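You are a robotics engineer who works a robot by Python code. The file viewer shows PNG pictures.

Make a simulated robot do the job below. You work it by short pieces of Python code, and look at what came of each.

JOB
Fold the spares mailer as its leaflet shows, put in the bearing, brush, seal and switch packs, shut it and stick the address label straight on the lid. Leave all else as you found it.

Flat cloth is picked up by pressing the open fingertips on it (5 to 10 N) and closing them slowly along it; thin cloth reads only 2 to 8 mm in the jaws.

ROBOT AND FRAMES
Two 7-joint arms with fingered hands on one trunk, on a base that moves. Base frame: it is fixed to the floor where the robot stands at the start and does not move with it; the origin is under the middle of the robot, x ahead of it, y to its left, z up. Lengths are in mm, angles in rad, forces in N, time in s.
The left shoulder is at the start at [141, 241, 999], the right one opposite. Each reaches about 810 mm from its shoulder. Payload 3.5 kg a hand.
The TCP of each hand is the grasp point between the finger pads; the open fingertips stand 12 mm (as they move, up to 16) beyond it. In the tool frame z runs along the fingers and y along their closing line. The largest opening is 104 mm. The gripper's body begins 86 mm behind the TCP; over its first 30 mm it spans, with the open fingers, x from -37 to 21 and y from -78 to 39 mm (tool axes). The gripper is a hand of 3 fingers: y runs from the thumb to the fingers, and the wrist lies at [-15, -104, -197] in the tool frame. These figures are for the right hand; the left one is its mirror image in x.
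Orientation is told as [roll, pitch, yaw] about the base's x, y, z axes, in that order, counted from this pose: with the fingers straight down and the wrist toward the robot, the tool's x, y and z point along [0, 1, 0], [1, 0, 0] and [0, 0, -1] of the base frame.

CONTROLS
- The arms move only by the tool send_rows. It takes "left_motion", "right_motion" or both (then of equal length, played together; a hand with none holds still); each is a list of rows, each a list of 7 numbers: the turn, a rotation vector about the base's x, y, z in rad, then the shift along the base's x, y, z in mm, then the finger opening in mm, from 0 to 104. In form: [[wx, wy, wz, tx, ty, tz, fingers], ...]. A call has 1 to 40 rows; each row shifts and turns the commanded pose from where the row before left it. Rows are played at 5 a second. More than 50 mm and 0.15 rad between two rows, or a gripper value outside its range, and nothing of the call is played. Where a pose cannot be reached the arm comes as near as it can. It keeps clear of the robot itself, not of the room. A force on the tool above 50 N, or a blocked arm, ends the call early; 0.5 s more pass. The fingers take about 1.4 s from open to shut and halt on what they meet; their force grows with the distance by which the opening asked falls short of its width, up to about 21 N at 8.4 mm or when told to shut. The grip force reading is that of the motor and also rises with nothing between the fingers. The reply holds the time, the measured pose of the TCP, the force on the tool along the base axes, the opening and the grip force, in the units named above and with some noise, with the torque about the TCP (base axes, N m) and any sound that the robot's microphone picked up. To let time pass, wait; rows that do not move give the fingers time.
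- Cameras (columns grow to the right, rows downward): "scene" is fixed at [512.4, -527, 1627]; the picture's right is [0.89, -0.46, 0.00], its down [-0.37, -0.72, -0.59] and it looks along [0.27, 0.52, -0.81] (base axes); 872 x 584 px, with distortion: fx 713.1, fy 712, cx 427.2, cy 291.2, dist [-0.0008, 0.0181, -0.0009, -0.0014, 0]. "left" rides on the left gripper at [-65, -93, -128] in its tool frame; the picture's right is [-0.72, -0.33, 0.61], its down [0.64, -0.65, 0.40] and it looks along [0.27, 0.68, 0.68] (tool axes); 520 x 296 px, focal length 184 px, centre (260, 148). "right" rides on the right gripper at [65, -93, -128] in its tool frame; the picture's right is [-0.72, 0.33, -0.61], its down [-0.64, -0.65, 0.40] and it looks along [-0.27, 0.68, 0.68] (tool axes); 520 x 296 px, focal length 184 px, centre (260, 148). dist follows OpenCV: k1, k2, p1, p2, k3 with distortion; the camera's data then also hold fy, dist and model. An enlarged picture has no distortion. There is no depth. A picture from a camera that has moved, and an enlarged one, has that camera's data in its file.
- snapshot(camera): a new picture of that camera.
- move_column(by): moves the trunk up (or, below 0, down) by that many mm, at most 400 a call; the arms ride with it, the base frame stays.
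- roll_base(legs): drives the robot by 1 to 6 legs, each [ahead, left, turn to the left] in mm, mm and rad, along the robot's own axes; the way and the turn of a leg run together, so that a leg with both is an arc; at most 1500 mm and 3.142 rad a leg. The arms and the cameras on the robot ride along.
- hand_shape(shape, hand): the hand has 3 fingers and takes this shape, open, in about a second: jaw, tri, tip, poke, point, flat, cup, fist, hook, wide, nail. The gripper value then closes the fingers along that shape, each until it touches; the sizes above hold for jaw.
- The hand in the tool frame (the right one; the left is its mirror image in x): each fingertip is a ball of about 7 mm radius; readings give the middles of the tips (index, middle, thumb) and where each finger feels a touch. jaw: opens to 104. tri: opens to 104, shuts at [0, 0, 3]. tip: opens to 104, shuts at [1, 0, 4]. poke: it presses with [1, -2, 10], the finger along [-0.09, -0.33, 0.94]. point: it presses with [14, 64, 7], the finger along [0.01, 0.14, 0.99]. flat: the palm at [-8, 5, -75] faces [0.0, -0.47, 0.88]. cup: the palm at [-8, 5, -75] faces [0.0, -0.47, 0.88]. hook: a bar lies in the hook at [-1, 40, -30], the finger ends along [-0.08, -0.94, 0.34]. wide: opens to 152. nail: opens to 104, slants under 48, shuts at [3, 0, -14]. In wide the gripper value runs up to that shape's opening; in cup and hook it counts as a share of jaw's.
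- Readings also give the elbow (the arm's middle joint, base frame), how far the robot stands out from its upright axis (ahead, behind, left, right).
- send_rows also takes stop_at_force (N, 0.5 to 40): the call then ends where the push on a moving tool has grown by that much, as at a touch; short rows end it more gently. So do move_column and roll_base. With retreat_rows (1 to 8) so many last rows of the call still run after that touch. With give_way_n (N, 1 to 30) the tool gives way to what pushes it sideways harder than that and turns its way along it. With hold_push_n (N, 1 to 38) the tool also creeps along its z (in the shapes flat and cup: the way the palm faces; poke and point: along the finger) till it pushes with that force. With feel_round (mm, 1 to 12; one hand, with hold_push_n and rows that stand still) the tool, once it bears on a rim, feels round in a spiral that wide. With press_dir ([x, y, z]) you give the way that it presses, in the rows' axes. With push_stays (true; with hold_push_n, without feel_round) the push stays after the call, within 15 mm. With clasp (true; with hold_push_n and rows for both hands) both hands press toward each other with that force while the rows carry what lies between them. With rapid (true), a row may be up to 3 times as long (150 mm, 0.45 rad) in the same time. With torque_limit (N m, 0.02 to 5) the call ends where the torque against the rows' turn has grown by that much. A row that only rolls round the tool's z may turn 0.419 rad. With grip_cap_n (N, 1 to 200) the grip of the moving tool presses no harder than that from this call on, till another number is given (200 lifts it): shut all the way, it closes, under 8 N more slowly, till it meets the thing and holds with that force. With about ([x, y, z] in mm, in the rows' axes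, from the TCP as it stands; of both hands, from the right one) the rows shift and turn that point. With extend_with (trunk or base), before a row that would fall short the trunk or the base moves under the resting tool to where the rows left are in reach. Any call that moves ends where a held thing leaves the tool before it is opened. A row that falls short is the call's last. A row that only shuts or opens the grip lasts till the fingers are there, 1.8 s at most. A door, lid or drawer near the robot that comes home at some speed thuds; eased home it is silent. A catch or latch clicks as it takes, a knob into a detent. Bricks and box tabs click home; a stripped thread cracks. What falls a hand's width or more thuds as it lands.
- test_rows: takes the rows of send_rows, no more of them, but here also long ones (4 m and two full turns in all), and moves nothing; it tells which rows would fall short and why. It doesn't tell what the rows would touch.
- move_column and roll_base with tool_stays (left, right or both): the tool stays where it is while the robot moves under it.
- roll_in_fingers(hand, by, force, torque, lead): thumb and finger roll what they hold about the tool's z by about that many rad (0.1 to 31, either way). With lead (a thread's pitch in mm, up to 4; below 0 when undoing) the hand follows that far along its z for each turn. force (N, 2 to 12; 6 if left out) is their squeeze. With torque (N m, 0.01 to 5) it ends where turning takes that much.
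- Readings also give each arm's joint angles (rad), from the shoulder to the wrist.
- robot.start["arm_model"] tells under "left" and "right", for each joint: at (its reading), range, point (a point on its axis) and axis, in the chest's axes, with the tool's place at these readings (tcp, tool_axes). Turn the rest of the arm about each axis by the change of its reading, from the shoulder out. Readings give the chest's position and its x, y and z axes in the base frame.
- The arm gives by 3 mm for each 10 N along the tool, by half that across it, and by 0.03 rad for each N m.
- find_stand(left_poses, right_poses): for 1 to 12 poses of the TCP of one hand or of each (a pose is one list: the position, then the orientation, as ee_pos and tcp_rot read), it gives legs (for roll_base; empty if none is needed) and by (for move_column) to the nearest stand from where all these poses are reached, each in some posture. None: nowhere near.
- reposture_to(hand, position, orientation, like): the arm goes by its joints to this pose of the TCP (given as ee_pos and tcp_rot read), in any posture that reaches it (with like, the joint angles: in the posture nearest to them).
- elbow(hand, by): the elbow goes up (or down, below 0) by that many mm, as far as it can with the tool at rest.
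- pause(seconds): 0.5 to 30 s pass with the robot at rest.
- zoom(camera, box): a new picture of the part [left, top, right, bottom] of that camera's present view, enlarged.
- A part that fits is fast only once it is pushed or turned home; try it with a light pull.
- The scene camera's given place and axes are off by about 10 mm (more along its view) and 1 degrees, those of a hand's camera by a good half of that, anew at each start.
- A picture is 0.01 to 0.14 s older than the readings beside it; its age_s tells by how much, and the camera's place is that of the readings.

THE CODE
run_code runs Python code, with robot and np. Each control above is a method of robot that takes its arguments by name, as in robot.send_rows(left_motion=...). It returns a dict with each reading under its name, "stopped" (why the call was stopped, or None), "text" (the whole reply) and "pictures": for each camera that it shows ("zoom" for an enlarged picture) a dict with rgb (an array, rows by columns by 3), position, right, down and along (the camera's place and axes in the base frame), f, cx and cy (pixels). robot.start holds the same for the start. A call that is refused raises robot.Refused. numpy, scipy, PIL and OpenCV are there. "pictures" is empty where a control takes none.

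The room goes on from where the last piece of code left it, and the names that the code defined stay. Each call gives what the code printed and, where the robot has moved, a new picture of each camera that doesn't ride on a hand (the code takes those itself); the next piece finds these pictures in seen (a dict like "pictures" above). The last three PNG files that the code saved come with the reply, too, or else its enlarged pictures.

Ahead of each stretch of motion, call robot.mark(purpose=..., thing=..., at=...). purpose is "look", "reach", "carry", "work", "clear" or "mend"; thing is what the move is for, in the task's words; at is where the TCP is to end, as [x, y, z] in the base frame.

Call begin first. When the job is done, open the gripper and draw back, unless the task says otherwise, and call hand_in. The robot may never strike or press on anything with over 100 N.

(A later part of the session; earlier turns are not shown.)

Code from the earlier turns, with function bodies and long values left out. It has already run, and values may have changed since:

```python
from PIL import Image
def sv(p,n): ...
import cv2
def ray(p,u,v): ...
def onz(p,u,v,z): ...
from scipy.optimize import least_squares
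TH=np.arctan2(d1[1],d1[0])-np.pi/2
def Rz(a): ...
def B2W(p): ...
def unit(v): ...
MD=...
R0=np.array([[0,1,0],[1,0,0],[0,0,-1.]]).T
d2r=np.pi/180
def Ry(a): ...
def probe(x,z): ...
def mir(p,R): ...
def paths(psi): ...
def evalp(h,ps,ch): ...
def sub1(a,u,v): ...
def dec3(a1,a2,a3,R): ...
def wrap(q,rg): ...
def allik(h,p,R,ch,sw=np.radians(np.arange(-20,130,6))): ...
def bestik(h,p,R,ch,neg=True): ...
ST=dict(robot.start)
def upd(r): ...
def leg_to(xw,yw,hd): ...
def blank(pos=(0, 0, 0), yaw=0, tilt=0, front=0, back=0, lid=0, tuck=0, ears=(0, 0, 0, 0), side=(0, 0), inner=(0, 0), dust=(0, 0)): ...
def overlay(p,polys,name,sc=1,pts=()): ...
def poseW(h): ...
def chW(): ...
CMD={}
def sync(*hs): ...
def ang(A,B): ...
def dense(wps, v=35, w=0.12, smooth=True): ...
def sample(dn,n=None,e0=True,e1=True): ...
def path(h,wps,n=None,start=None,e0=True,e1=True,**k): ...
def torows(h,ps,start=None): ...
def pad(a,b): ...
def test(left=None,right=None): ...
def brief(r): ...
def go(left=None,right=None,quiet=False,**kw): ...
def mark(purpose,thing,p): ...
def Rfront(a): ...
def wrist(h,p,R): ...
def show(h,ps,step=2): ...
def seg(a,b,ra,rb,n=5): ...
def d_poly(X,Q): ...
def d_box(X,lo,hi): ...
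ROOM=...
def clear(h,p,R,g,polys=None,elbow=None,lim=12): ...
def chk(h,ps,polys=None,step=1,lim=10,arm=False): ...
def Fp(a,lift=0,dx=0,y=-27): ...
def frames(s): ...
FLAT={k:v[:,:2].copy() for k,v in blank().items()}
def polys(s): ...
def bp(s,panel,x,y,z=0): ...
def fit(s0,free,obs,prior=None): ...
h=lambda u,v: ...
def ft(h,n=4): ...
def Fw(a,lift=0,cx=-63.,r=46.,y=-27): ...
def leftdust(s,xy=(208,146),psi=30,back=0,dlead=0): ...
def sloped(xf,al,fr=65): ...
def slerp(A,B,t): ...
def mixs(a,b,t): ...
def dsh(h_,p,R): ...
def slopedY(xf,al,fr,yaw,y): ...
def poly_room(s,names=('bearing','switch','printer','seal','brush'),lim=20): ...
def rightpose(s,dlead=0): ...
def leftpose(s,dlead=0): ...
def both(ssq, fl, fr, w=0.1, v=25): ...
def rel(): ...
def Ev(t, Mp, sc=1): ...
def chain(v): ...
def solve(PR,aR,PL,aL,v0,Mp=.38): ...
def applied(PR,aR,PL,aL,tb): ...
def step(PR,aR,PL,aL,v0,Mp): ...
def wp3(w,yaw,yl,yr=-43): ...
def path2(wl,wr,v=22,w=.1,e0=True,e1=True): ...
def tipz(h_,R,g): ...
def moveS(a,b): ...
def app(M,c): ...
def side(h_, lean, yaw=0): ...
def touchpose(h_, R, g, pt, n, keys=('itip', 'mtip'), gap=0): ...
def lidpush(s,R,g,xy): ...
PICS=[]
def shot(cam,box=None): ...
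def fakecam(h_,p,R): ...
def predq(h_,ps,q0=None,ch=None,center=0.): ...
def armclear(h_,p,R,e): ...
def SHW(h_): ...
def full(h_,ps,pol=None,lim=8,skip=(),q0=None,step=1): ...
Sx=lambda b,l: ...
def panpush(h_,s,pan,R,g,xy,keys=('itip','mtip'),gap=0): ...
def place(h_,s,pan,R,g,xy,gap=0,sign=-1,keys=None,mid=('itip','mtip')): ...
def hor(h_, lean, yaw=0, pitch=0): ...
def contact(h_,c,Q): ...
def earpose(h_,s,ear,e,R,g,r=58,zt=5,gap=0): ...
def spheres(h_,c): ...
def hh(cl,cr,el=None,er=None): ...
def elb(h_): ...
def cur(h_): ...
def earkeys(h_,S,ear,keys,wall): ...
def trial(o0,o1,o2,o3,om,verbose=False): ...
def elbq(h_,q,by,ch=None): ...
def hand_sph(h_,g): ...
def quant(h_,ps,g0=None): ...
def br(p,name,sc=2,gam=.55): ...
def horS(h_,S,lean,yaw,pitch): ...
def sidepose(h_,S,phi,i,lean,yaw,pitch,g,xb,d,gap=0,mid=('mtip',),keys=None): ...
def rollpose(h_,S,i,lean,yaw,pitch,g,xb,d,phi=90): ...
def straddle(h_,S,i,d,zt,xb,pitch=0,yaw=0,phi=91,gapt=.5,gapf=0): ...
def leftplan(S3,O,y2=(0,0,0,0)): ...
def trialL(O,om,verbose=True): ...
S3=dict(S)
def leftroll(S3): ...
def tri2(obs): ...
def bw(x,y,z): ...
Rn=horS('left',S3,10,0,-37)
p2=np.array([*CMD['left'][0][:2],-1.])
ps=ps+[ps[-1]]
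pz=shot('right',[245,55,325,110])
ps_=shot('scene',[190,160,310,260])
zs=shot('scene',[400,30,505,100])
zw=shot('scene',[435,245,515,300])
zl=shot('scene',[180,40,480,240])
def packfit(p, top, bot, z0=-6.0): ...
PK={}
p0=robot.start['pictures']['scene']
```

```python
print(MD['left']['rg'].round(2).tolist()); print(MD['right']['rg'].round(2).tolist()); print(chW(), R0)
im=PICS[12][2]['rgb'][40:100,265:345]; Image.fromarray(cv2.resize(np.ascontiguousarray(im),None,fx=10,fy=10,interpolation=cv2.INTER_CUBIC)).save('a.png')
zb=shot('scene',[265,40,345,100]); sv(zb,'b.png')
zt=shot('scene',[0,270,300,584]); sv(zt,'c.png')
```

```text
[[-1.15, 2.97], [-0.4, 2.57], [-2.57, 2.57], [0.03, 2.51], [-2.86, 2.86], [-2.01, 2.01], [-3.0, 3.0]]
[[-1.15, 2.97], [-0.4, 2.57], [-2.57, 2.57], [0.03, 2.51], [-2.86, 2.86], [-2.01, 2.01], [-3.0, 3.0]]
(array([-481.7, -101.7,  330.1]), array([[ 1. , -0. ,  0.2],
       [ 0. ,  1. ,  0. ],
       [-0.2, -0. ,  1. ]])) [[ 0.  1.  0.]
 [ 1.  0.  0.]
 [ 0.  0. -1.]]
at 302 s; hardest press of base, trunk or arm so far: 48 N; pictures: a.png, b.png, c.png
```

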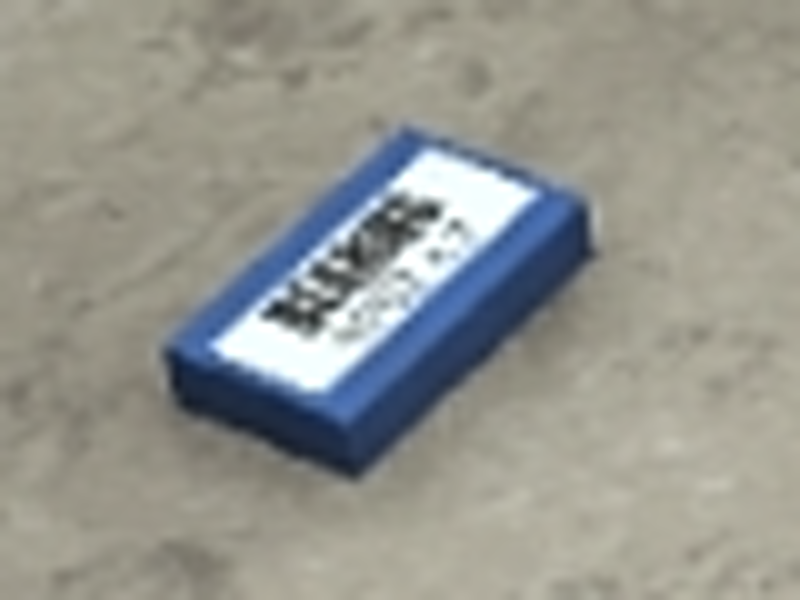

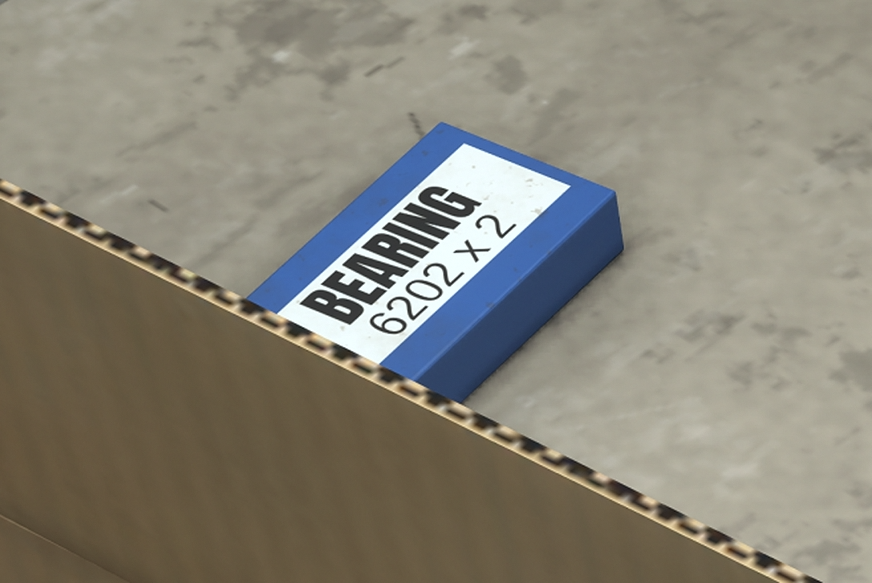

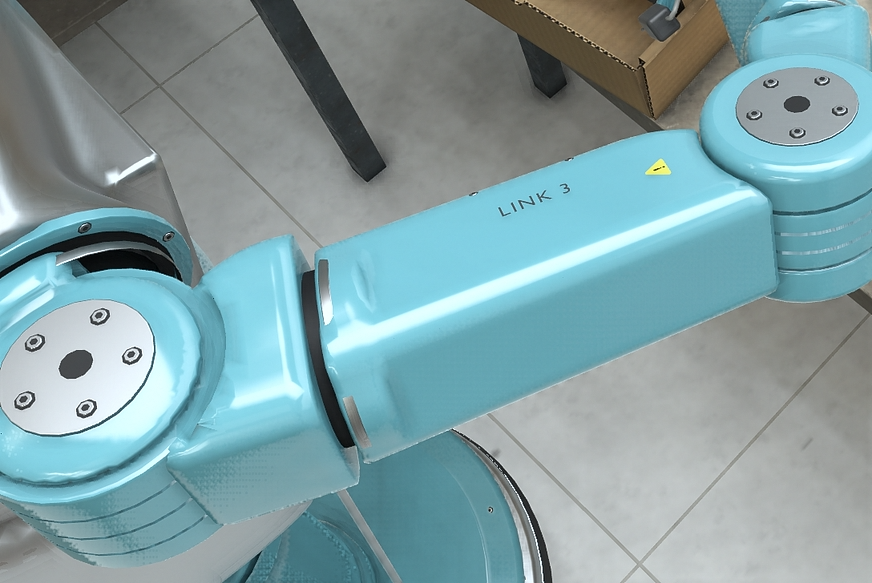

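```python
k=872/800
PK['bearing']=packfit(zb,{0:(442,122),1:(616,192),2:(351*k,426*k),3:(166*k,348*k)},{1:(623,247),2:(356*k,479*k),3:(174*k,407*k)})
print('legs',onz(zt,372,178,-787),onz(zt,548,95,-787),'disc',[onz(zt,u,v,-787+150).round() for u,v in [(455,432),(520,500),(550,575)]])
o,d=ray(zt,160,158)
for y in(-101,-200,0): print('torso corner',(o+d*(y-o[1])/d[1]).round())
print(ST['robot x, y, heading'],B2W([*ST['robot x, y, heading'][:2],0]))
def chest_at(bx,by,hd,dz=0):
    c=chW();b=B2W([*ST['robot x, y, heading'][:2],0]);h0=ST['robot x, y, heading'][2]-TH;Rr=Rz(hd*d2r-h0)
    v=c[0]-b;v[2]=0
    return np.array([bx,by,c[0][2]+dz])+Rr@v,Rr@c[1]
def nat(phi,pitch=0): return Rz(phi*d2r)@Ry(pitch*d2r)@R0
def armpoly(h_,p,R,e,sh,pol):
    v=seg(wrist(h_,p,R),e,50,55,10)+seg(e,sh,60,60,8);X=np.array([c for c,r in v]);r=np.array([r for c,r in v])
    return min((round(float((d_poly(X,Q)-r).min())),n) for n,Q in pol.items())
SB=dict(S3);SB.update(sL=90,iL=180)
def boxat(x,y,yaw): s=dict(SB);s.update(x=x,y=y,yaw=yaw);return s
def cyc(s,name,yb,start,g0,xb=0,hi=105,via=(110,215)):
    x,y,a,L,W_,H=PK[name];Rg=nat(a);pg=np.array([x,y,7.]);Rp=nat(s['yaw']);pp=bp(s,'base',xb,yb);pp[2]=10
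    pv=bp(s,'base',*via);pv[2]=hi
    Rv=slerp(Rg,Rp,.5)
    A=[(pv,Rv,L+14),(pg+[0,0,60],Rg,L+14),(pg,Rg,L+14)]
    B=[(pg+[0,0,60],Rg,L),(pv,Rv,L),(pp+[0,0,hi-10],Rp,L),(pp,Rp,L)]
    return A,B,(pp+[0,0,hi-10],Rp,L+8)
def trial(bx,by,hd,s,dz=0):
    ch=chest_at(bx,by,hd,dz);sh=ch[0]+ch[1]@MD['left']['S'];pol=polys(s)
    st=(np.array([s['x']+20,s['y']+260,130.]),nat(-30),80)
    q=predq('left',path('left',[st],start=CMD['left'],v=30))[-1][0]
    q=predq('left',[st]*3,q,ch)[-1][0];out=[]
    for n,yb in(('bearing',72),('brush',25),('seal',-28)):
        A,B,en=cyc(s,n,yb,st,80);ps=path('left',A+B+[en],start=st);st=en
        o=predq('left',ps,q,ch);q=o[-1][0];rg=MD['left']['rg']
        ds=[np.linalg.norm(wrist('left',a[0],a[1])-sh) for a in ps]
        mg=np.array([np.minimum(qq-rg[:,0],rg[:,1]-qq) for qq,e in o])
        out.append((n,round(min(ds)),round(max(ds)),min(armpoly('left',a[0],a[1],e,sh,pol) for a,(qq,e) in zip(ps,o)),round(mg.min(),2),int(mg.min(0).argmin())+1,o[-1][1].round().tolist()))
    print((bx,by,hd),(s['x'],s['y'],s['yaw']),'sh',sh.round());[print('    ',x) for x in out]
for a in [((-300,33,-25),(110,-100,0)),((-300,-20,-20),(110,-110,0)),((-300,-30,-15),(110,-120,0)),((-320,0,-25),(90,-110,0)),((-300,-60,-10),(130,-120,0))]:
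    trial(*a[0],boxat(*a[1]))
```

```text
[250.  221.6  14.5  86.7  42.7  13.7] 1.9
legs [-155.1  413.1 -787. ] [ 101.   331.4 -787. ] disc [array([-319.,  -23., -637.]), array([-320., -135., -637.]), array([-351., -219., -637.])]
torso corner [-376. -101.  150.]
torso corner [-382. -200.  271.]
torso corner [-371.    0.   26.]
[159.3, -61.6, 0.373] [-556.8 -101.1 -787. ]
(-300, 33, -25) (110, -100, 0) sh [-113.  211.  326.]
     ('bearing', 165, 285, (58, 'dustL'), np.float64(0.0), 4, [187.0, 192.0, 361.0])
     ('brush', 214, 522, (27, 'tuck'), np.float64(0.0), 4, [181.0, 150.0, 362.0])
     ('seal', 215, 482, (15, 'tuck'), np.float64(0.0), 4, [169.0, 107.0, 361.0])
(-300, -20, -20) (110, -110, 0) sh [-129.  173.  326.]
     ('bearing', 183, 302, (64, 'dustL'), np.float64(0.0), 4, [171.0, 196.0, 356.0])
     ('brush', 211, 521, (30, 'tuck'), np.float64(0.0), 4, [171.0, 149.0, 356.0])
     ('seal', 213, 488, (19, 'tuck'), np.float64(0.0), 4, [163.0, 102.0, 356.0])
(-300, -30, -15) (110, -120, 0) sh [-147.  178.  326.]
     ('bearing', 199, 316, (72, 'tuck'), np.float64(0.0), 4, [154.0, 199.0, 351.0])
     ('brush', 233, 538, (32, 'tuck'), np.float64(0.0), 4, [154.0, 152.0, 351.0])
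     ('seal', 235, 505, (34, 'tuck'), np.float64(0.0), 4, [146.0, 104.0, 350.0])
(-320, 0, -25) (90, -110, 0) sh [-133.  178.  326.]
     ('bearing', 165, 304, (53, 'dustL'), np.float64(0.0), 4, [169.0, 184.0, 346.0])
     ('brush', 201, 527, (33, 'tuck'), np.float64(0.0), 4, [166.0, 139.0, 347.0])
     ('seal', 202, 493, (8, 'tuck'), np.float64(0.0), 4, [157.0, 94.0, 348.0])
(-300, -60, -10) (130, -120, 0) sh [-166.  160.  326.]
     ('bearing', 240, 336, (69, 'tuck'), np.float64(0.02), 4, [129.0, 221.0, 360.0])
     ('brush', 257, 550, (13, 'dustL'), np.float64(0.08), 4, [135.0, 171.0, 360.0])
     ('seal', 261, 520, (57, 'dustL'), np.float64(0.1), 4, [133.0, 119.0, 359.0])
at 302 s; hardest press of base, trunk or arm so far: 48 N; pictures: none, as the robot has not moved
```

```python
P12=PICS[12][2];c12=lambda u,v:(265+(u+.5)/10-.5,40+(v+.5)/10-.5)
PK['bearing']=packfit(P12,{0:c12(406,125),1:c12(590,197),2:c12(351,426),3:c12(166,348)},{1:c12(596,254),2:c12(356,479),3:c12(174,407)})
print('cam',zt['position'])
for uv in[(60,40),(160,158),(195,255),(205,270),(305,510),(270,545),(230,580)]:
    print(uv,[onz(zt,*uv,z).round().tolist() for z in(300,150,0,-100)])
# hand pictures that look toward the robot
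L=[(i,t,c,round(float(p['along'][0]),2),round(float(p['along'][2]),2),p['position'].round().tolist()) for i,(t,c,p) in enumerate(PICS) if c!='scene' and p['f']<200 and p['along'][0]<0.05]
print(L)
br(PICS[60][2],'a.png',1,1)
```

```text
[257.1 227.8  11.1  75.1  41.6  12.6] 0.4
cam [-407.3 -670.2  845.1]
(60, 40) [[-378.0, -126.0, 300.0], [-370.0, 24.0, 150.0], [-362.0, 173.0, 0.0], [-357.0, 273.0, -100.0]]
(160, 158) [[-383.0, -224.0, 300.0], [-376.0, -101.0, 150.0], [-369.0, 21.0, 0.0], [-365.0, 103.0, -100.0]]
(195, 255) [[-401.0, -280.0, 300.0], [-399.0, -173.0, 150.0], [-397.0, -66.0, 0.0], [-396.0, 6.0, -100.0]]
(205, 270) [[-402.0, -290.0, 300.0], [-400.0, -185.0, 150.0], [-399.0, -81.0, 0.0], [-398.0, -11.0, -100.0]]
(305, 510) [[-435.0, -411.0, 300.0], [-443.0, -340.0, 150.0], [-450.0, -269.0, 0.0], [-456.0, -222.0, -100.0]]
(270, 545) [[-453.0, -412.0, 300.0], [-465.0, -341.0, 150.0], [-477.0, -270.0, 0.0], [-486.0, -223.0, -100.0]]
(230, 580) [[-471.0, -412.0, 300.0], [-488.0, -341.0, 150.0], [-506.0, -269.0, 0.0], [-517.0, -222.0, -100.0]]
[]
at 302 s; hardest press of base, trunk or arm so far: 48 N; pictures: a.png
```

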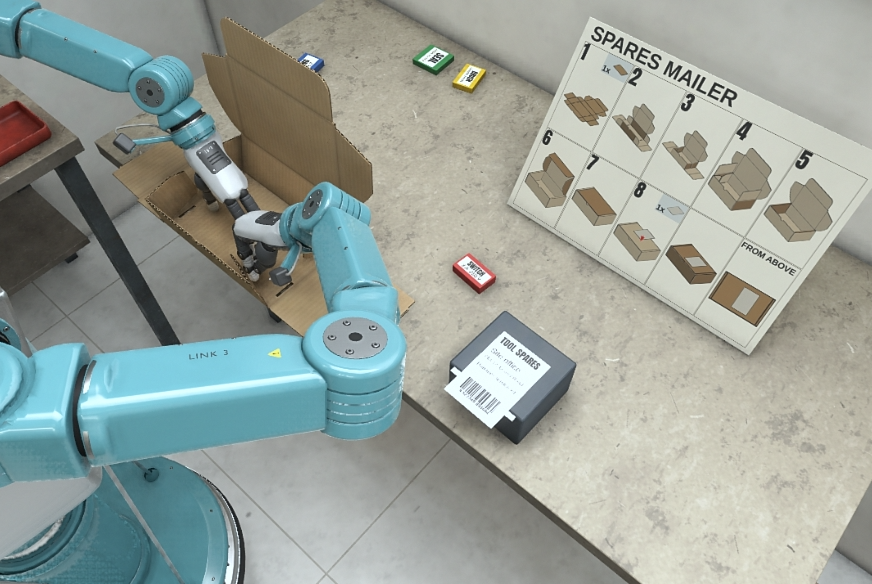

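```python
PS=shot('scene')
print('leaflet bottom',onz(PS,508,205,-6).round(),onz(PS,752,354,-6).round())
a_=onz(PS,508,205,-6);b_=onz(PS,752,354,-6);ex=unit(b_-a_);o,d=ray(PS,590,18);t=(a_-o)@ex/(d@ex);print('top left',(o+d*t).round())
o,d=ray(PS,871,147);LEAF=np.array([a_,b_,b_+(ray(PS,590,18)[0]+ray(PS,590,18)[1]*t-a_),ray(PS,590,18)[0]+ray(PS,590,18)[1]*t])
def cyc(s,name,yb,xb=0,hi=100):
    x,y,a,L,W_,H=PK[name];Rg=nat(a);pg=np.array([x,y,7.]);Rp=nat(s['yaw']);pp=bp(s,'base',xb,yb);pp[2]=10
    def V(x,y,z): q=bp(s,'base',x,y);q[2]=z;return q
    v1=(V(5,150,hi),nat(-55));v2=(V(75,255,hi-10),nat(-45))
    A=[(*v1,L+14),(*v2,L+14),(pg+[-15,15,50],Rg,L+14),(pg,Rg,L+14)]
    B=[(pg+[-15,15,50],Rg,L),(*v2,L),(*v1,L),(pp+[0,0,hi-10],Rp,L),(pp,Rp,L)]
    return A,B,(pp+[0,0,hi-10],Rp,L+8)
def trial(bx,by,hd,s,dz=0):
    ch=chest_at(bx,by,hd,dz);sh=ch[0]+ch[1]@MD['left']['S'];pol=polys(s)
    st=(np.array([s['x']+75,s['y']+255,90.]),nat(-45),80)
    q=predq('left',path('left',[(np.array([50,100,130.]),nat(-30),80)],start=CMD['left'],v=30))[-1][0]
    q=predq('left',[st]*3,q,ch)[-1][0];out=[]
    for n,yb in(('bearing',72),('brush',25),('seal',-28)):
        A,B,en=cyc(s,n,yb)
        if n=='bearing':A=A[2:]
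        ps=path('left',A+B+[en],start=st);st=en
        o=predq('left',ps,q,ch);q=o[-1][0];rg=MD['left']['rg']
        ds=[np.linalg.norm(wrist('left',a[0],a[1])-sh) for a in ps]
        mg=np.array([np.minimum(qq-rg[:,0],rg[:,1]-qq) for qq,e in o])
        hc=min([c for a in ps for c in clear('left',*a,{k:pol[k] for k in('lid','tuck','dustL','back','front','innerL')},None,60) if c[2] not in ROOM]+[(99,)])
        out.append((n,round(min(ds)),round(max(ds)),min(armpoly('left',a[0],a[1],e,sh,pol) for a,(qq,e) in zip(ps,o)),round(float(mg.min()),2),int(mg.min(0).argmin())+1,o[-1][1].round().tolist(),hc))
    print((bx,by,hd),(s['x'],s['y'],s['yaw']),'sh',sh.round());[print('    ',x) for x in out]
for a in [((-300,-10,-18),(140,-110,0)),((-300,-30,-15),(140,-110,0)),((-310,-10,-15),(130,-115,0)),((-300,-30,-15),(125,-115,0)),((-300,-30,-15),(140,-110,8))]:
    trial(*a[0],boxat(*a[1]))
```

```text
leaflet bottom [ 248. -259.   -6.] [ 252. -677.   -6.]
top left [ 397. -257.  252.]
(-300, -10, -18) (140, -110, 0) sh [-136.  189.  326.]
     ('bearing', 237, 311, (80, 'dustL'), 0.01, 4, [161.0, 227.0, 282.0], (-9, 'middle', 'dustL'))
     ('brush', 242, 534, (7, 'dustL'), 0.03, 4, [163.0, 179.0, 281.0], (-4, 'cam', 'dustL'))
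     ('seal', 242, 499, (47, 'dustL'), 0.03, 4, [157.0, 129.0, 282.0], (5, 'middle', 'dustL'))
(-300, -30, -15) (140, -110, 0) sh [-147.  178.  326.]
     ('bearing', 241, 322, (88, 'dustL'), 0.02, 4, [148.0, 233.0, 282.0], (-9, 'middle', 'dustL'))
     ('brush', 248, 539, (2, 'dustL'), 0.05, 4, [153.0, 184.0, 281.0], (-4, 'cam', 'dustL'))
     ('seal', 250, 506, (46, 'dustL'), 0.06, 4, [149.0, 132.0, 282.0], (5, 'middle', 'dustL'))
(-310, -10, -15) (130, -115, 0) sh [-157.  198.  326.]
     ('bearing', 253, 329, (86, 'dustL'), 0.07, 6, [141.0, 226.0, 281.0], (-9, 'middle', 'dustL'))
     ('brush', 255, 556, (3, 'dustL'), 0.07, 6, [142.0, 179.0, 281.0], (-3, 'middle', 'dustL'))
     ('seal', 255, 520, (55, 'dustL'), 0.08, 4, [135.0, 129.0, 283.0], (5, 'middle', 'dustL'))
(-300, -30, -15) (125, -115, 0) sh [-147.  178.  326.]
     ('bearing', 230, 322, (79, 'dustL'), 0.0, 4, [149.0, 220.0, 278.0], (-10, 'middle', 'dustL'))
     ('brush', 236, 539, (11, 'dustL'), 0.01, 4, [152.0, 171.0, 278.0], (-3, 'middle', 'dustL'))
     ('seal', 236, 506, (42, 'dustL'), 0.0, 4, [147.0, 121.0, 279.0], (5, 'middle', 'dustL'))
(-300, -30, -15) (140, -110, 8) sh [-147.  178.  326.]
     ('bearing', 227, 325, (59, 'dustL'), 0.0, 4, [152.0, 211.0, 289.0], (-5, 'middle', 'dustL'))
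     ('brush', 229, 539, (14, 'dustL'), 0.0, 4, [154.0, 167.0, 290.0], (-6, 'cam', 'dustL'))
     ('seal', 228, 502, (32, 'dustL'), 0.0, 4, [149.0, 120.0, 293.0], (4, 'middle', 'dustL'))
at 302 s; hardest press of base, trunk or arm so far: 48 N; pictures: none, as the robot has not moved
```

```python
for n in PK:
    x,y,a,L,W_,H=PK[n];hx=abs(np.cos(a*d2r))*L/2+abs(np.sin(a*d2r))*W_/2;hy=abs(np.sin(a*d2r))*L/2+abs(np.cos(a*d2r))*W_/2
    ROOM[n]=([x-hx,y-hy,-6],[x+hx,y+hy,-6+H])
ROOM['leaflet']=([250,-700,-6],[420,-259,60]);ROOM['leaflet2']=([290,-700,60],[420,-259,150]);ROOM['leaflet3']=([340,-700,150],[420,-259,260])
p,R=poseW('right');CMD['right']=(p-[0,0,14],R,84.)
x,y,a,L,W_,H=PK['switch'];Rs=nat(90+a);pg=np.array([x,y,8.])
wr=[(np.array([-49,-147,92.]),R,84),(np.array([-38,-290,122.]),nat(90),78),(np.array([62,-352,100.]),Rs,74),(pg+[0,-4,42],Rs,74)]
pr_=quant('right',path('right',wr,v=33))
pl_=path('left',[(np.array([-34.6,20.,15.]),CMD['left'][1],0)],n=3)
o=full('right',pr_,polys(SB),10,skip=('table','base'))
print([dsh('right',a_[0],a_[1]) for a_ in pr_][-5:],test(left=pl_,right=pr_))
```

```text
right 15 rows; arm clearance (119, 'printer') at 0 joint margin 0.44 end elbow [-171. -421.  291.] q [1.7, 0.4, -1.7, 0.5, 2.3, -1.3, -1.5]
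   11 [  60. -352.  101.] 76 [(10, 'ttip', 'printer')]
[507, 535, 553, 568, 574] every row is in reach
left fingertips at the last pose, as now bent (base frame): [[604.0, 229.0, 800.0], [616.0, 236.0, 811.0], [602.0, 250.0, 803.0]]
right fingertips at the last pose, as now bent (base frame): [[830.0, 28.0, 833.0], [847.0, 33.0, 833.0], [861.0, -65.0, 833.0]]
at 302 s; hardest press of base, trunk or arm so far: 48 N; pictures: scene
```

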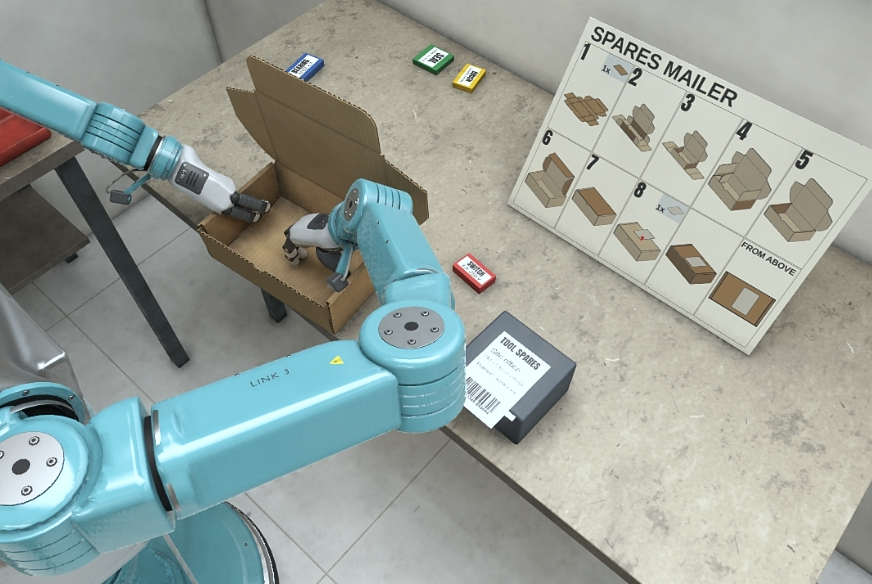

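```python
Rs=nat(90+a)@Ry(-6*d2r)
if wrist('right',pg,Rs)[0]>wrist('right',pg,nat(90+a))[0]: Rs=nat(90+a)@Ry(6*d2r)
TS=nat(90+a).T@Rs
wr=[(np.array([-49,-147,92.]),CMD['right'][1],84),(np.array([-38,-290,124.]),nat(90)@TS,78),(np.array([66,-346,106.]),Rs,74),(pg+[0,-3,36],Rs,74)]
pr_=quant('right',path('right',wr,v=33))
o=full('right',pr_+[(pg,Rs,74)],polys(SB),12,skip=('table','base','switch'))
print(dsh('right',pg,Rs),test(right=pr_+[(pg,Rs,74)]))
mark('reach','switch pack',pg)
r=go(left=pl_,right=pr_)
pr=shot('right'); br(pr,'r.png',2,0.8)
```

```text
right 16 rows; arm clearance (79, 'printer') at 15 joint margin 0.57 end elbow [-184. -451.  275.] q [1.6, 0.5, -1.7, 0.7, 2.3, -1.1, -1.5]
   0 [ -48. -145.   14.] 84 [(12, 'ttip', 'innerR')]
   1 [ -49. -145.   52.] 84 [(11, 'ttip', 'innerR')]
561 every row is in reach
right fingertips at the last pose, as now bent (base frame): [[829.0, 32.0, 791.0], [846.0, 36.0, 792.0], [860.0, -61.0, 791.0]]
t=306.0 stopped=None
 left: p=[-33.   16.7  16.9] err=[ 1.6 -3.3  1.9] aerr=0.6 F=[0.3 0.7 1.5] T=[0.042, 0.134, -0.01] w=11.2 g=20.5 elb=[-274.  371.  263.] q=[1.48, 0.96, -1.77, 2.01, 0.7, -0.3, -0.21]
 right: p=[ 101.1 -313.8   43.9] err=[-1.5 -3.9 -0.1] aerr=0.6 F=[-0.6 -0.7  0.3] T=[0.004, 0.009, -0.01] w=75.9 g=0.0 elb=[-188. -467.  295.] q=[1.67, 0.52, -1.7, 0.81, 2.27, -1.1, -1.42]
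  left_touch: [[-5.9, 6.0, 0.4], [12.5, 6.1, 2.7], [1.0, -2.5, 2.3]]
  left joints allow a turn about the tool's z of: [0.349, -2.094]
  right joints allow a turn about the tool's z of: [0.698, -0.175]
  hardest press of base, trunk or arm so far: 48 N
  stops so far: 1
at 306 s; hardest press of base, trunk or arm so far: 48 N; pictures: scene, r.png
```

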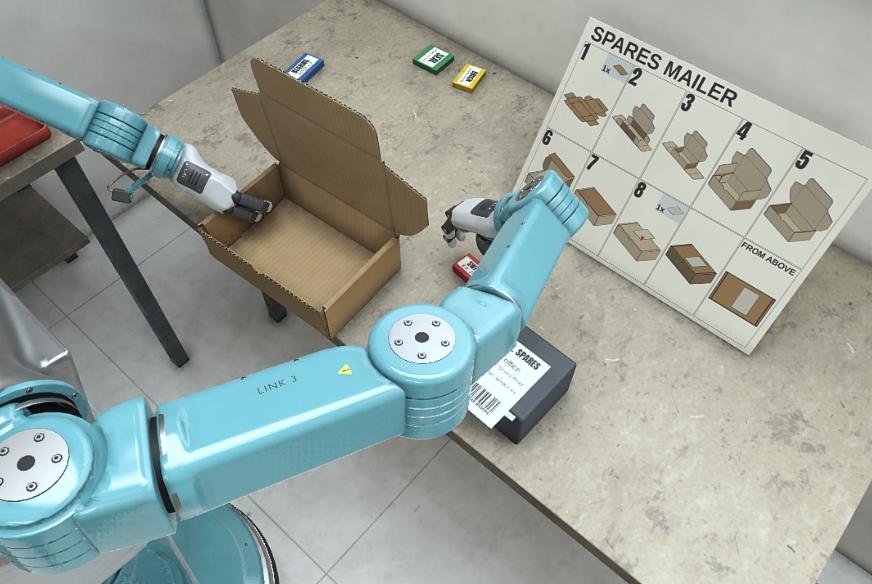

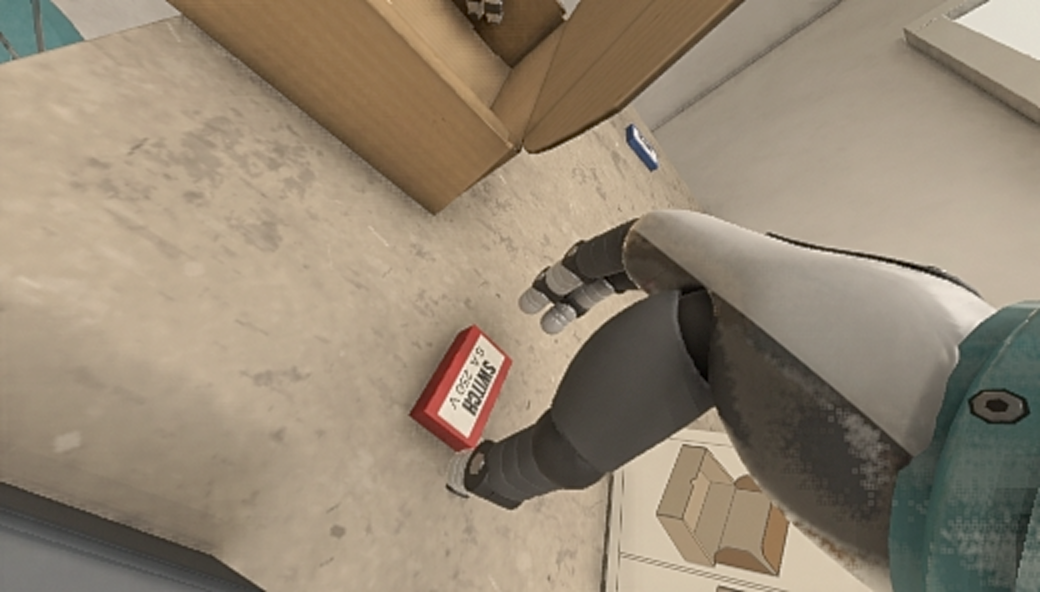

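```python
sync('right');CMD['right']=(CMD['right'][0],CMD['right'][1],pr_[-1][2])
C=np.array([onz(pr,*h(*uv),9.2) for uv in[(474,325),(513,360),(473,447),(421,414)]]);print(C.round(1),C.mean(0))
c=(C.mean(0)+np.array([x,y,0]))/2
assert np.linalg.norm(C.mean(0)[:2]-[x,y])<7
pg=np.array([c[0],c[1],8.3])+Rs[:,0]*[1,1,0]*2
g0=CMD['right'][2]
ps=path('right',[(pg,Rs,g0)],v=18)
r=go(right=ps)
r=go(right=[(pg,Rs,40)],grip_cap_n=10)
print(ST['right_fingertips'])
pr=shot('right'); br(pr,'r.png',2,0.8)
```

```text
[[  89.8 -279.5    9.2]
 [ 122.3 -282.6    9.2]
 [ 114.5 -338.     9.2]
 [  82.3 -336.8    9.2]] [ 102.2 -309.2    9.2]
t=307.3 stopped=None
 left: p=[-33.2  16.5  16.9] err=[ 1.4 -3.5  1.9] aerr=0.6 F=[-0.1  0.9  0.1] T=[0.031, 0.106, 0.04] w=11.2 g=20.9 elb=[-274.  371.  263.] q=[1.48, 0.96, -1.77, 2.01, 0.7, -0.3, -0.21]
 right: p=[  99.8 -304.1    8.7] err=[-0.6  3.7  0.4] aerr=0.2 F=[ 0.  -0.2  0.8] T=[-0.019, 0.007, 0.02] w=75.9 g=0.1 elb=[-182. -458.  272.] q=[1.6, 0.48, -1.68, 0.76, 2.25, -1.05, -1.45]
  left_touch: [[-6.0, 5.8, 0.7], [12.2, 6.1, 3.2], [1.2, -3.4, 1.6]]
  right joints allow a turn about the tool's z of: [0.524, -0.175]
  hardest press of base, trunk or arm so far: 48 N
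  stops so far: 1
t=308.6 stopped=None
 left: p=[-33.2  16.5  16.8] err=[ 1.4 -3.5  1.8] aerr=0.6 F=[-0.   0.4  0.8] T=[0.005, 0.095, 0.0] w=11.2 g=20.8 elb=[-274.  371.  263.] q=[1.48, 0.96, -1.77, 2.01, 0.7, -0.3, -0.21]
 right: p=[  99.9 -304.7    9.2] err=[-0.5  3.1  0.9] aerr=0.2 F=[ 0.2 -0.6  0.1] T=[0.004, 0.009, -0.01] w=53.1 g=9.8 elb=[-182. -458.  272.] q=[1.6, 0.48, -1.68, 0.76, 2.24, -1.05, -1.45]
  left_mean force: [0.07, 0.27, 0.79]
  left_touch: [[-6.2, 6.3, 2.4], [11.3, 6.1, 1.8], [1.2, -2.9, 2.3]]
  right_mean force: [-0.35, 0.13, 0.01]
  right_touch: [[6.1, 28.4, 3.9], [-11.1, 27.5, 3.5], [0.2, -29.9, 3.5]]
  right joints allow a turn about the tool's z of: [0.524, -0.175]
  hardest press of base, trunk or arm so far: 48 N
  stops so far: 1
[[6.1, 32.1, 4.1], [-11.3, 34.0, 4.6], [-0.2, -35.2, 3.5]]
at 309 s; hardest press of base, trunk or arm so far: 48 N; pictures: scene, r.png
```

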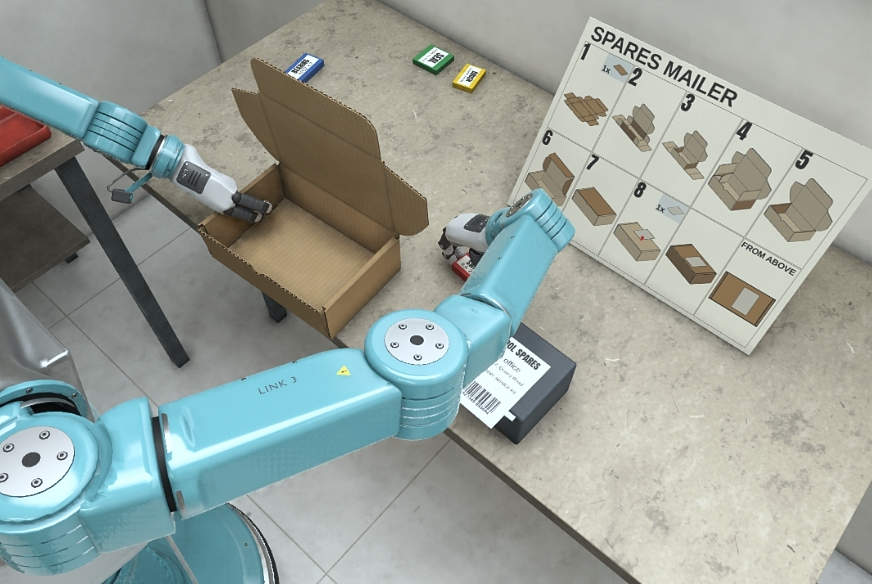

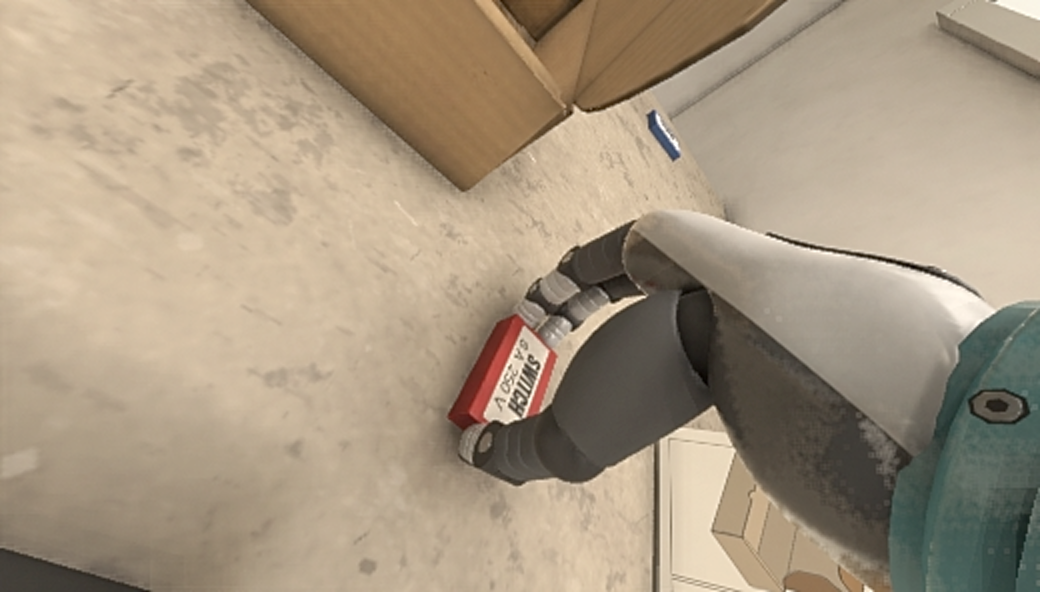

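```python
ZSW=poseW('right')[0][2]+6   # TCP height over the pack's underside
Rk=nat(58)@TS;pk=np.array([-100,-330,128.])
ps=path('right',[(pg+[0,-4,45],Rs,40),(np.array([62,-336,112.]),Rs,40),(pk,Rk,40)],v=36)
del ROOM['switch']
o=full('right',ps,polys(SB),14,skip=('table',))
mark('carry','switch pack',pk)
r=go(right=ps)
zb=shot('scene',[185,50,465,345]); sv(zb,'a.png')
overlay(zb,polys(SB),'b.png')
```

```text
right 10 rows; arm clearance (95, 'label') at 0 joint margin 0.28 end elbow [-347. -623.  352.] q [2.1, 1.3, -1.9, 2.2, 1.5, -0.8, -0.1]
t=311.0 stopped=None
 left: p=[-33.2  16.5  16.8] err=[ 1.4 -3.5  1.8] aerr=0.6 F=[0.4 0.2 0.5] T=[-0.008, 0.143, 0.04] w=11.2 g=20.8 elb=[-276.  371.  262.] q=[1.48, 0.96, -1.77, 2.02, 0.7, -0.3, -0.21]
 right: p=[-100.  -327.9  126.4] err=[-0.   2.1 -1.6] aerr=0.2 F=[ 0.3 -0.9 -0.3] T=[-0.009, 0.004, 0.0] w=51.9 g=10.1 elb=[-344. -623.  356.] q=[2.13, 1.26, -1.96, 2.23, 1.56, -0.81, -0.08]
  left_touch: [[-6.3, 6.5, 1.5], [11.4, 6.1, 2.2], [1.6, -3.6, 1.7]]
  right_touch: [[6.4, 27.6, 3.7], [-11.3, 28.2, 4.0], [0.3, -30.7, 3.6]]
  right joints allow a turn about the tool's z of: [2.443, -3.316]
  hardest press of base, trunk or arm so far: 48 N
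  stops so far: 1
at 311 s; hardest press of base, trunk or arm so far: 48 N; pictures: scene, a.png, b.png
```

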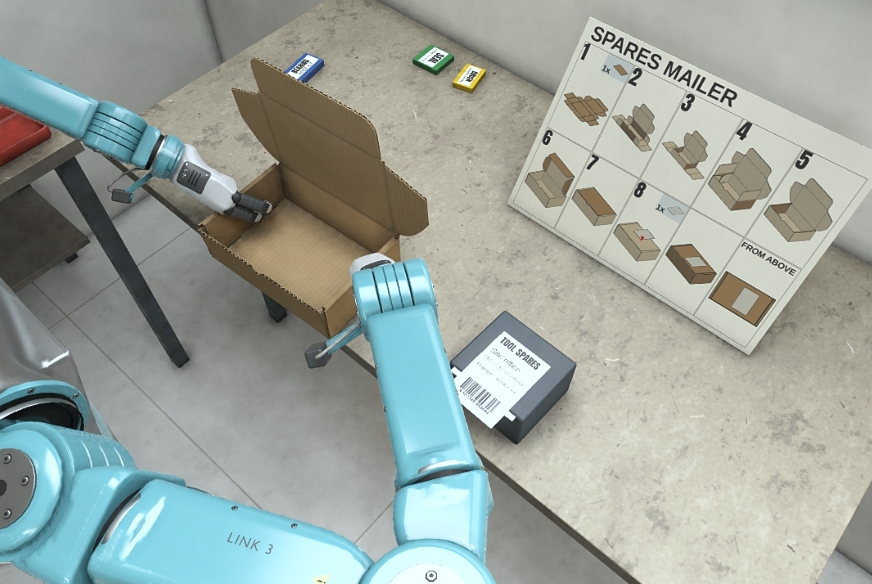

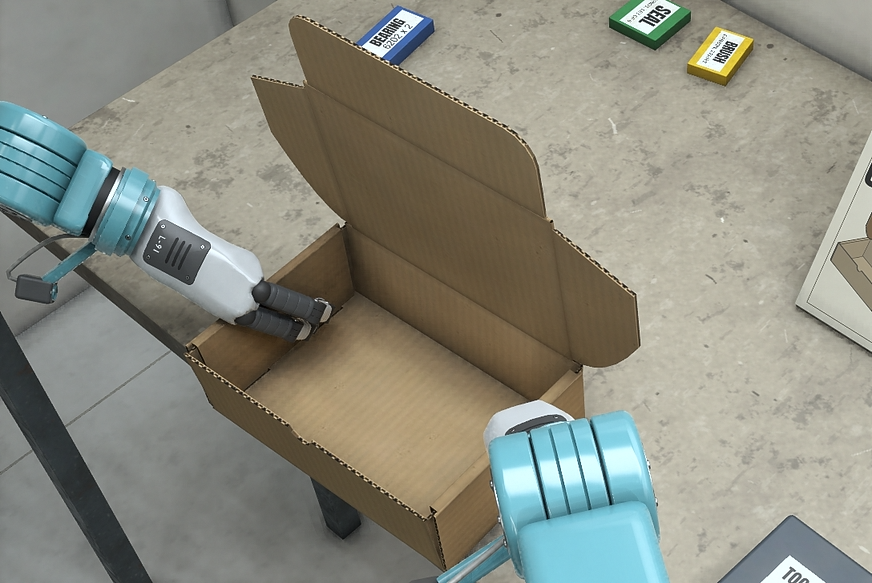

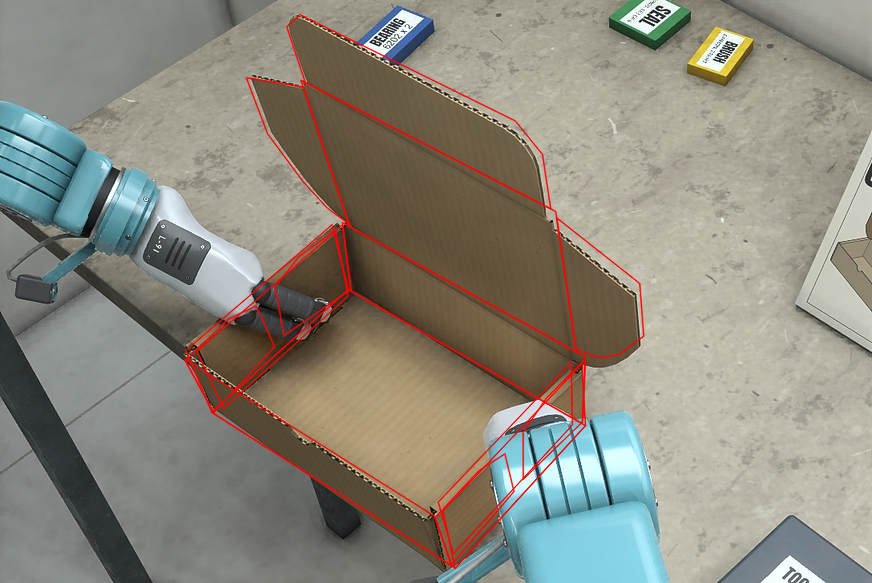

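```python
SB=fit(SB,['x','y','yaw','lid','front'],[(zb,(186,347),'front',(-148,118)),(zb,(432,520),'front',(-148,-118)),(zb,(444,568),'base',(-77,-120)),(zb,(252,76),'dustL',(268,172)),(zb,(635,293),'dustR',(268,-172)),(zb,(639,346),'dustR',(213,-172)),(zb,(356,291),'base',(75.5,111.7,1.3))])
b=B2W([*ST['robot x, y, heading'][:2],0]);h0=ST['robot x, y, heading'][2]-TH
dy=-SB['yaw']*d2r;rel=np.array([SB['x']-b[0],SB['y']-b[1],0]);tb=np.array([128,-150,0])-Rz(dy)@rel
print(tb,(h0+dy)/d2r,leg_to(tb[0],tb[1],h0+dy))
for hh_ in('left','right'): print(hh_,tb+Rz(dy)@(poseW(hh_)[0]-[b[0],b[1],0]),tb+Rz(dy)@(B2W(ST[hh_+'_elbow'])-[b[0],b[1],0]))
```

```text
{'x': -44.9, 'y': -100.7, 'yaw': 4.0, 'lid': 11.5, 'front': 88.7} res [1.5, 3.9, 2.0, 0.4, 1.0, 0.9, 2.0]
[-382.7 -115.1    0. ] -4.05676224789245 [174.55498008316314, -7.666052026239523, -0.06903634353221755]
left [147.7 -33.9  16.8] [-69.9 336.3 262.3]
right [  57.4 -372.9  126.4] [-206.2 -650.8  356. ]
at 311 s; hardest press of base, trunk or arm so far: 48 N; pictures: none, as the robot has not moved
```

```python
mark('carry','spares mailer',[147.7,-33.9,16.8])
r=upd(robot.roll_base(legs=[leg_to(tb[0],tb[1],h0+dy)],stop_at_force=12))
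sync();print(brief(r));print(B2W([*ST['robot x, y, heading'][:2],0]),(ST['robot x, y, heading'][2]-TH)/d2r)
SH={k:SHW(k) for k in('left','right')};print(SH)
zb=shot('scene',[280,10,560,305]); sv(zb,'a.png')
SB.update(x=128,y=-150,yaw=0);overlay(zb,polys(SB),'b.png')
```

```text
t=315.3 stopped=None
 left: p=[148.5 -35.4  15.6] err=[0. 0. 0.] aerr=0.0 F=[-0.7 -0.2 -0.4] T=[-0.038, 0.068, -0.02] w=11.2 g=20.9 elb=[-65. 335. 262.] q=[1.48, 0.96, -1.78, 2.02, 0.71, -0.29, -0.22]
 right: p=[  55.9 -374.9  126.6] err=[0. 0. 0.] aerr=0.0 F=[ 0.4 -0.5 -0.1] T=[-0.017, -0.015, 0.03] w=52.0 g=10.0 elb=[-209. -650.  357.] q=[2.12, 1.26, -1.96, 2.22, 1.57, -0.81, -0.08]
  left_touch: [[-6.3, 6.0, 2.0], [10.9, 7.8, 3.3], [1.1, -3.1, 1.8]]
  right_touch: [[6.6, 27.9, 4.3], [-11.3, 27.4, 4.1], [-0.3, -30.3, 3.4]]
  hardest press of base, trunk or arm so far: 48 N
  stops so far: 1
[-378.9 -115.4 -787. ] -3.825496798831456
{'left': array([-269.2,  117.4,  326.5]), 'right': array([-304.4, -362.3,  326.5])}
at 315 s; hardest press of base, trunk or arm so far: 48 N; pictures: scene, a.png, b.png
```

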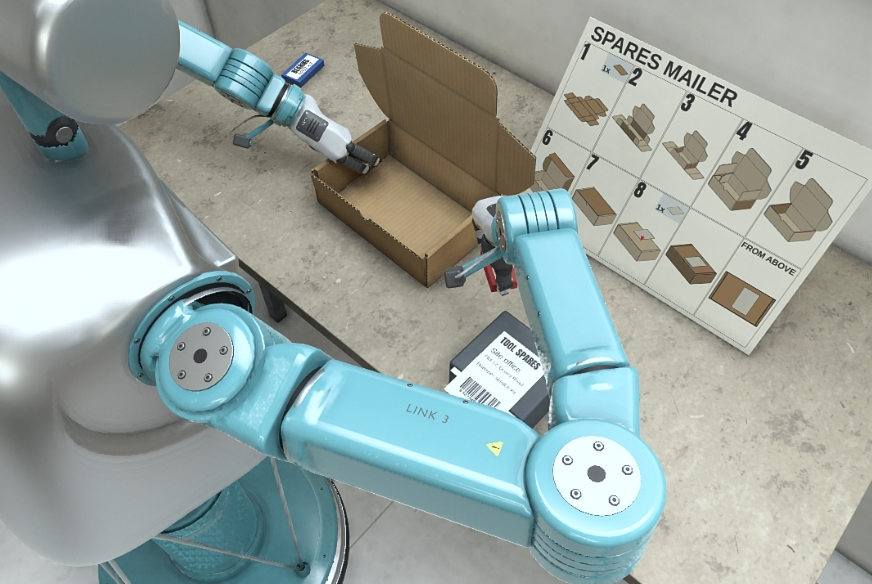

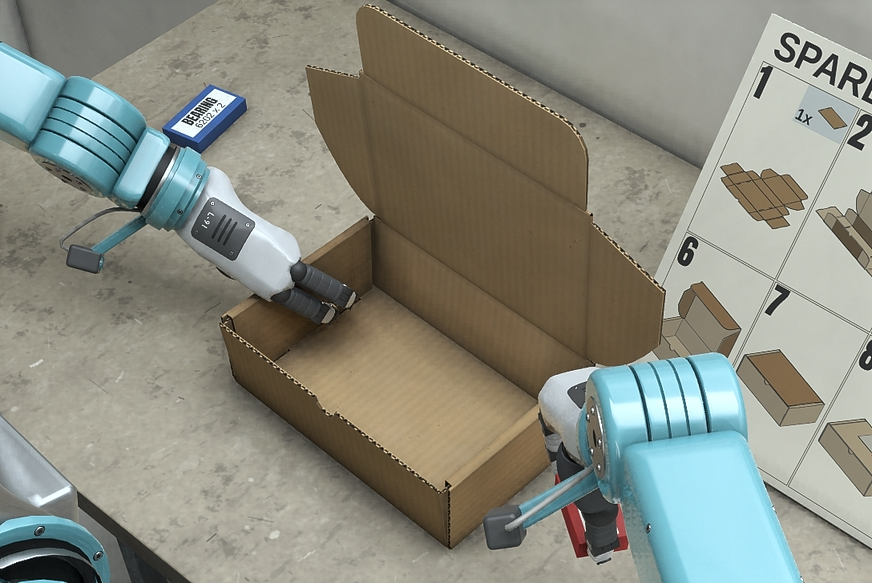

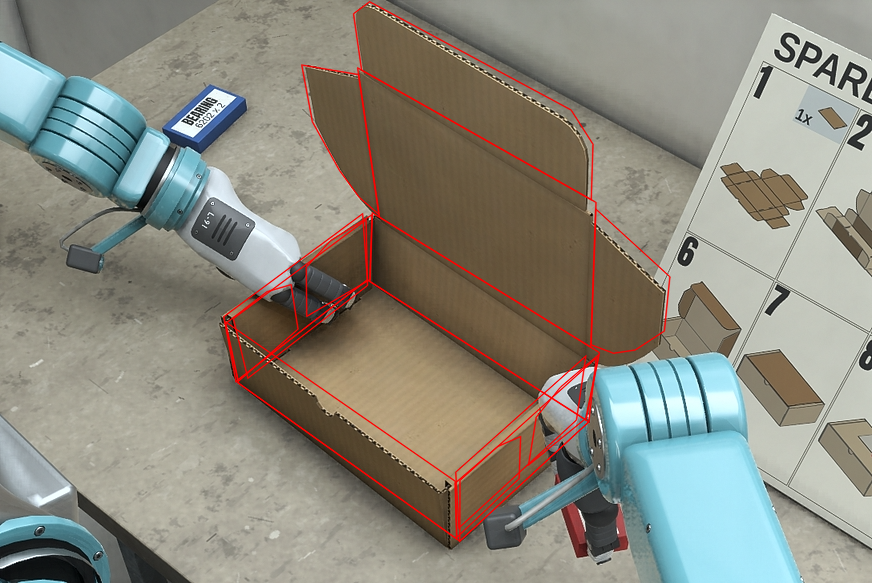

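```python
SB=fit(SB,['x','y','yaw','lid','front'],[(zb,(220,322),'front',(-148,118)),(zb,(445,492),'front',(-148,-118)),(zb,(449,548),'base',(-78,-121,-1)),(zb,(307,66),'dustL',(268,172)),(zb,(664,290),'dustR',(268,-172)),(zb,(660,342),'dustR',(213,-172)),(zb,(373,285),'base',(75.5,111.7,1.3))])
zz=shot('scene',[265,40,355,100]); sv(zz,'a.png')
def BX(x,y,z,s=None): q=bp(s or SB,'base',x,y);q[2]=z;return q
p,R,_=CMD['left']
x,y,a,L,W_,H=PK['bearing'];Rg=nat(a);pg=np.array([x,y,7.3])+Rg[:,0]*[1,1,0]*-2
R1=horS('left',SB,8,0,-28)
wl=[(p+[-2,0,4],R,38),(p+[-28,4,58],R1,44),(p+[-32,40,98],slerp(R1,Rg,.2),56),(np.array([165,135,100.]),slerp(R1,Rg,.6),80),(pg+[-8,-4,42],Rg,92)]
ps=quant('left',path('left',wl,v=36))
pol=polys(SB);o=full('left',ps+[(pg,Rg,92)],pol,8,skip=('table','base','bearing'))
print([dsh('left',a_[0],a_[1]) for a_ in ps],[o_[0][5].round(1) for o_ in o]);print(test(left=ps+[(pg,Rg,92)]))
```

```text
{'x': 123.0, 'y': -151.5, 'yaw': -2.0, 'lid': 11.5, 'front': 86.9} res [0.1, 1.7, 1.4, 0.6, 1.3, 0.6, 2.5]
left 23 rows; arm clearance (121, 'table') at 0 joint margin 0.21 end elbow [-77. 350. 299.] q [1.7, 1.0, -1.8, 1.6, 0.9, -0.9, 1.1]
   0 [148. -35.  16.] 7 [(-7, 'palm', 'innerL'), (-4, 'palm', 'sideL'), (-2, 'itip', 'innerL'), (-2, 'mtip', 'innerL')]
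   1 [148. -35.  17.] 20 [(-6, 'palm', 'innerL'), (-3, 'palm', 'sideL'), (1, 'palm', 'earFL'), (4, 'mtip', 'innerL')]
   2 [147. -35.  19.] 34 [(-4, 'palm', 'innerL'), (-1, 'palm', 'sideL'), (2, 'palm', 'earFL'), (6, 'index', 'innerL')]
[360, 359, 357, 347, 335, 327, 312, 299, 291, 288, 290, 294, 302, 312, 322, 333, 347, 362, 380, 400, 421, 433] [np.float64(-0.3), np.float64(-0.3), np.float64(-0.3), np.float64(-0.3), np.float64(-0.3), np.float64(-0.4), np.float64(-0.5), np.float64(-0.5), np.float64(-0.6), np.float64(-0.6), np.float64(-0.7), np.float64(-0.7), np.float64(-0.7), np.float64(-0.7), np.float64(-0.8), np.float64(-0.8), np.float64(-0.8), np.float64(-0.9), np.float64(-0.9), np.float64(-0.9), np.float64(-0.9), np.float64(-1.0), np.float64(-0.9)]
every row is in reach
left fingertips at the last pose, as now bent (base frame): [[809.0, 541.0, 794.0], [801.0, 556.0, 793.0], [789.0, 538.0, 795.0]]
at 315 s; hardest press of base, trunk or arm so far: 48 N; pictures: scene, a.png
```

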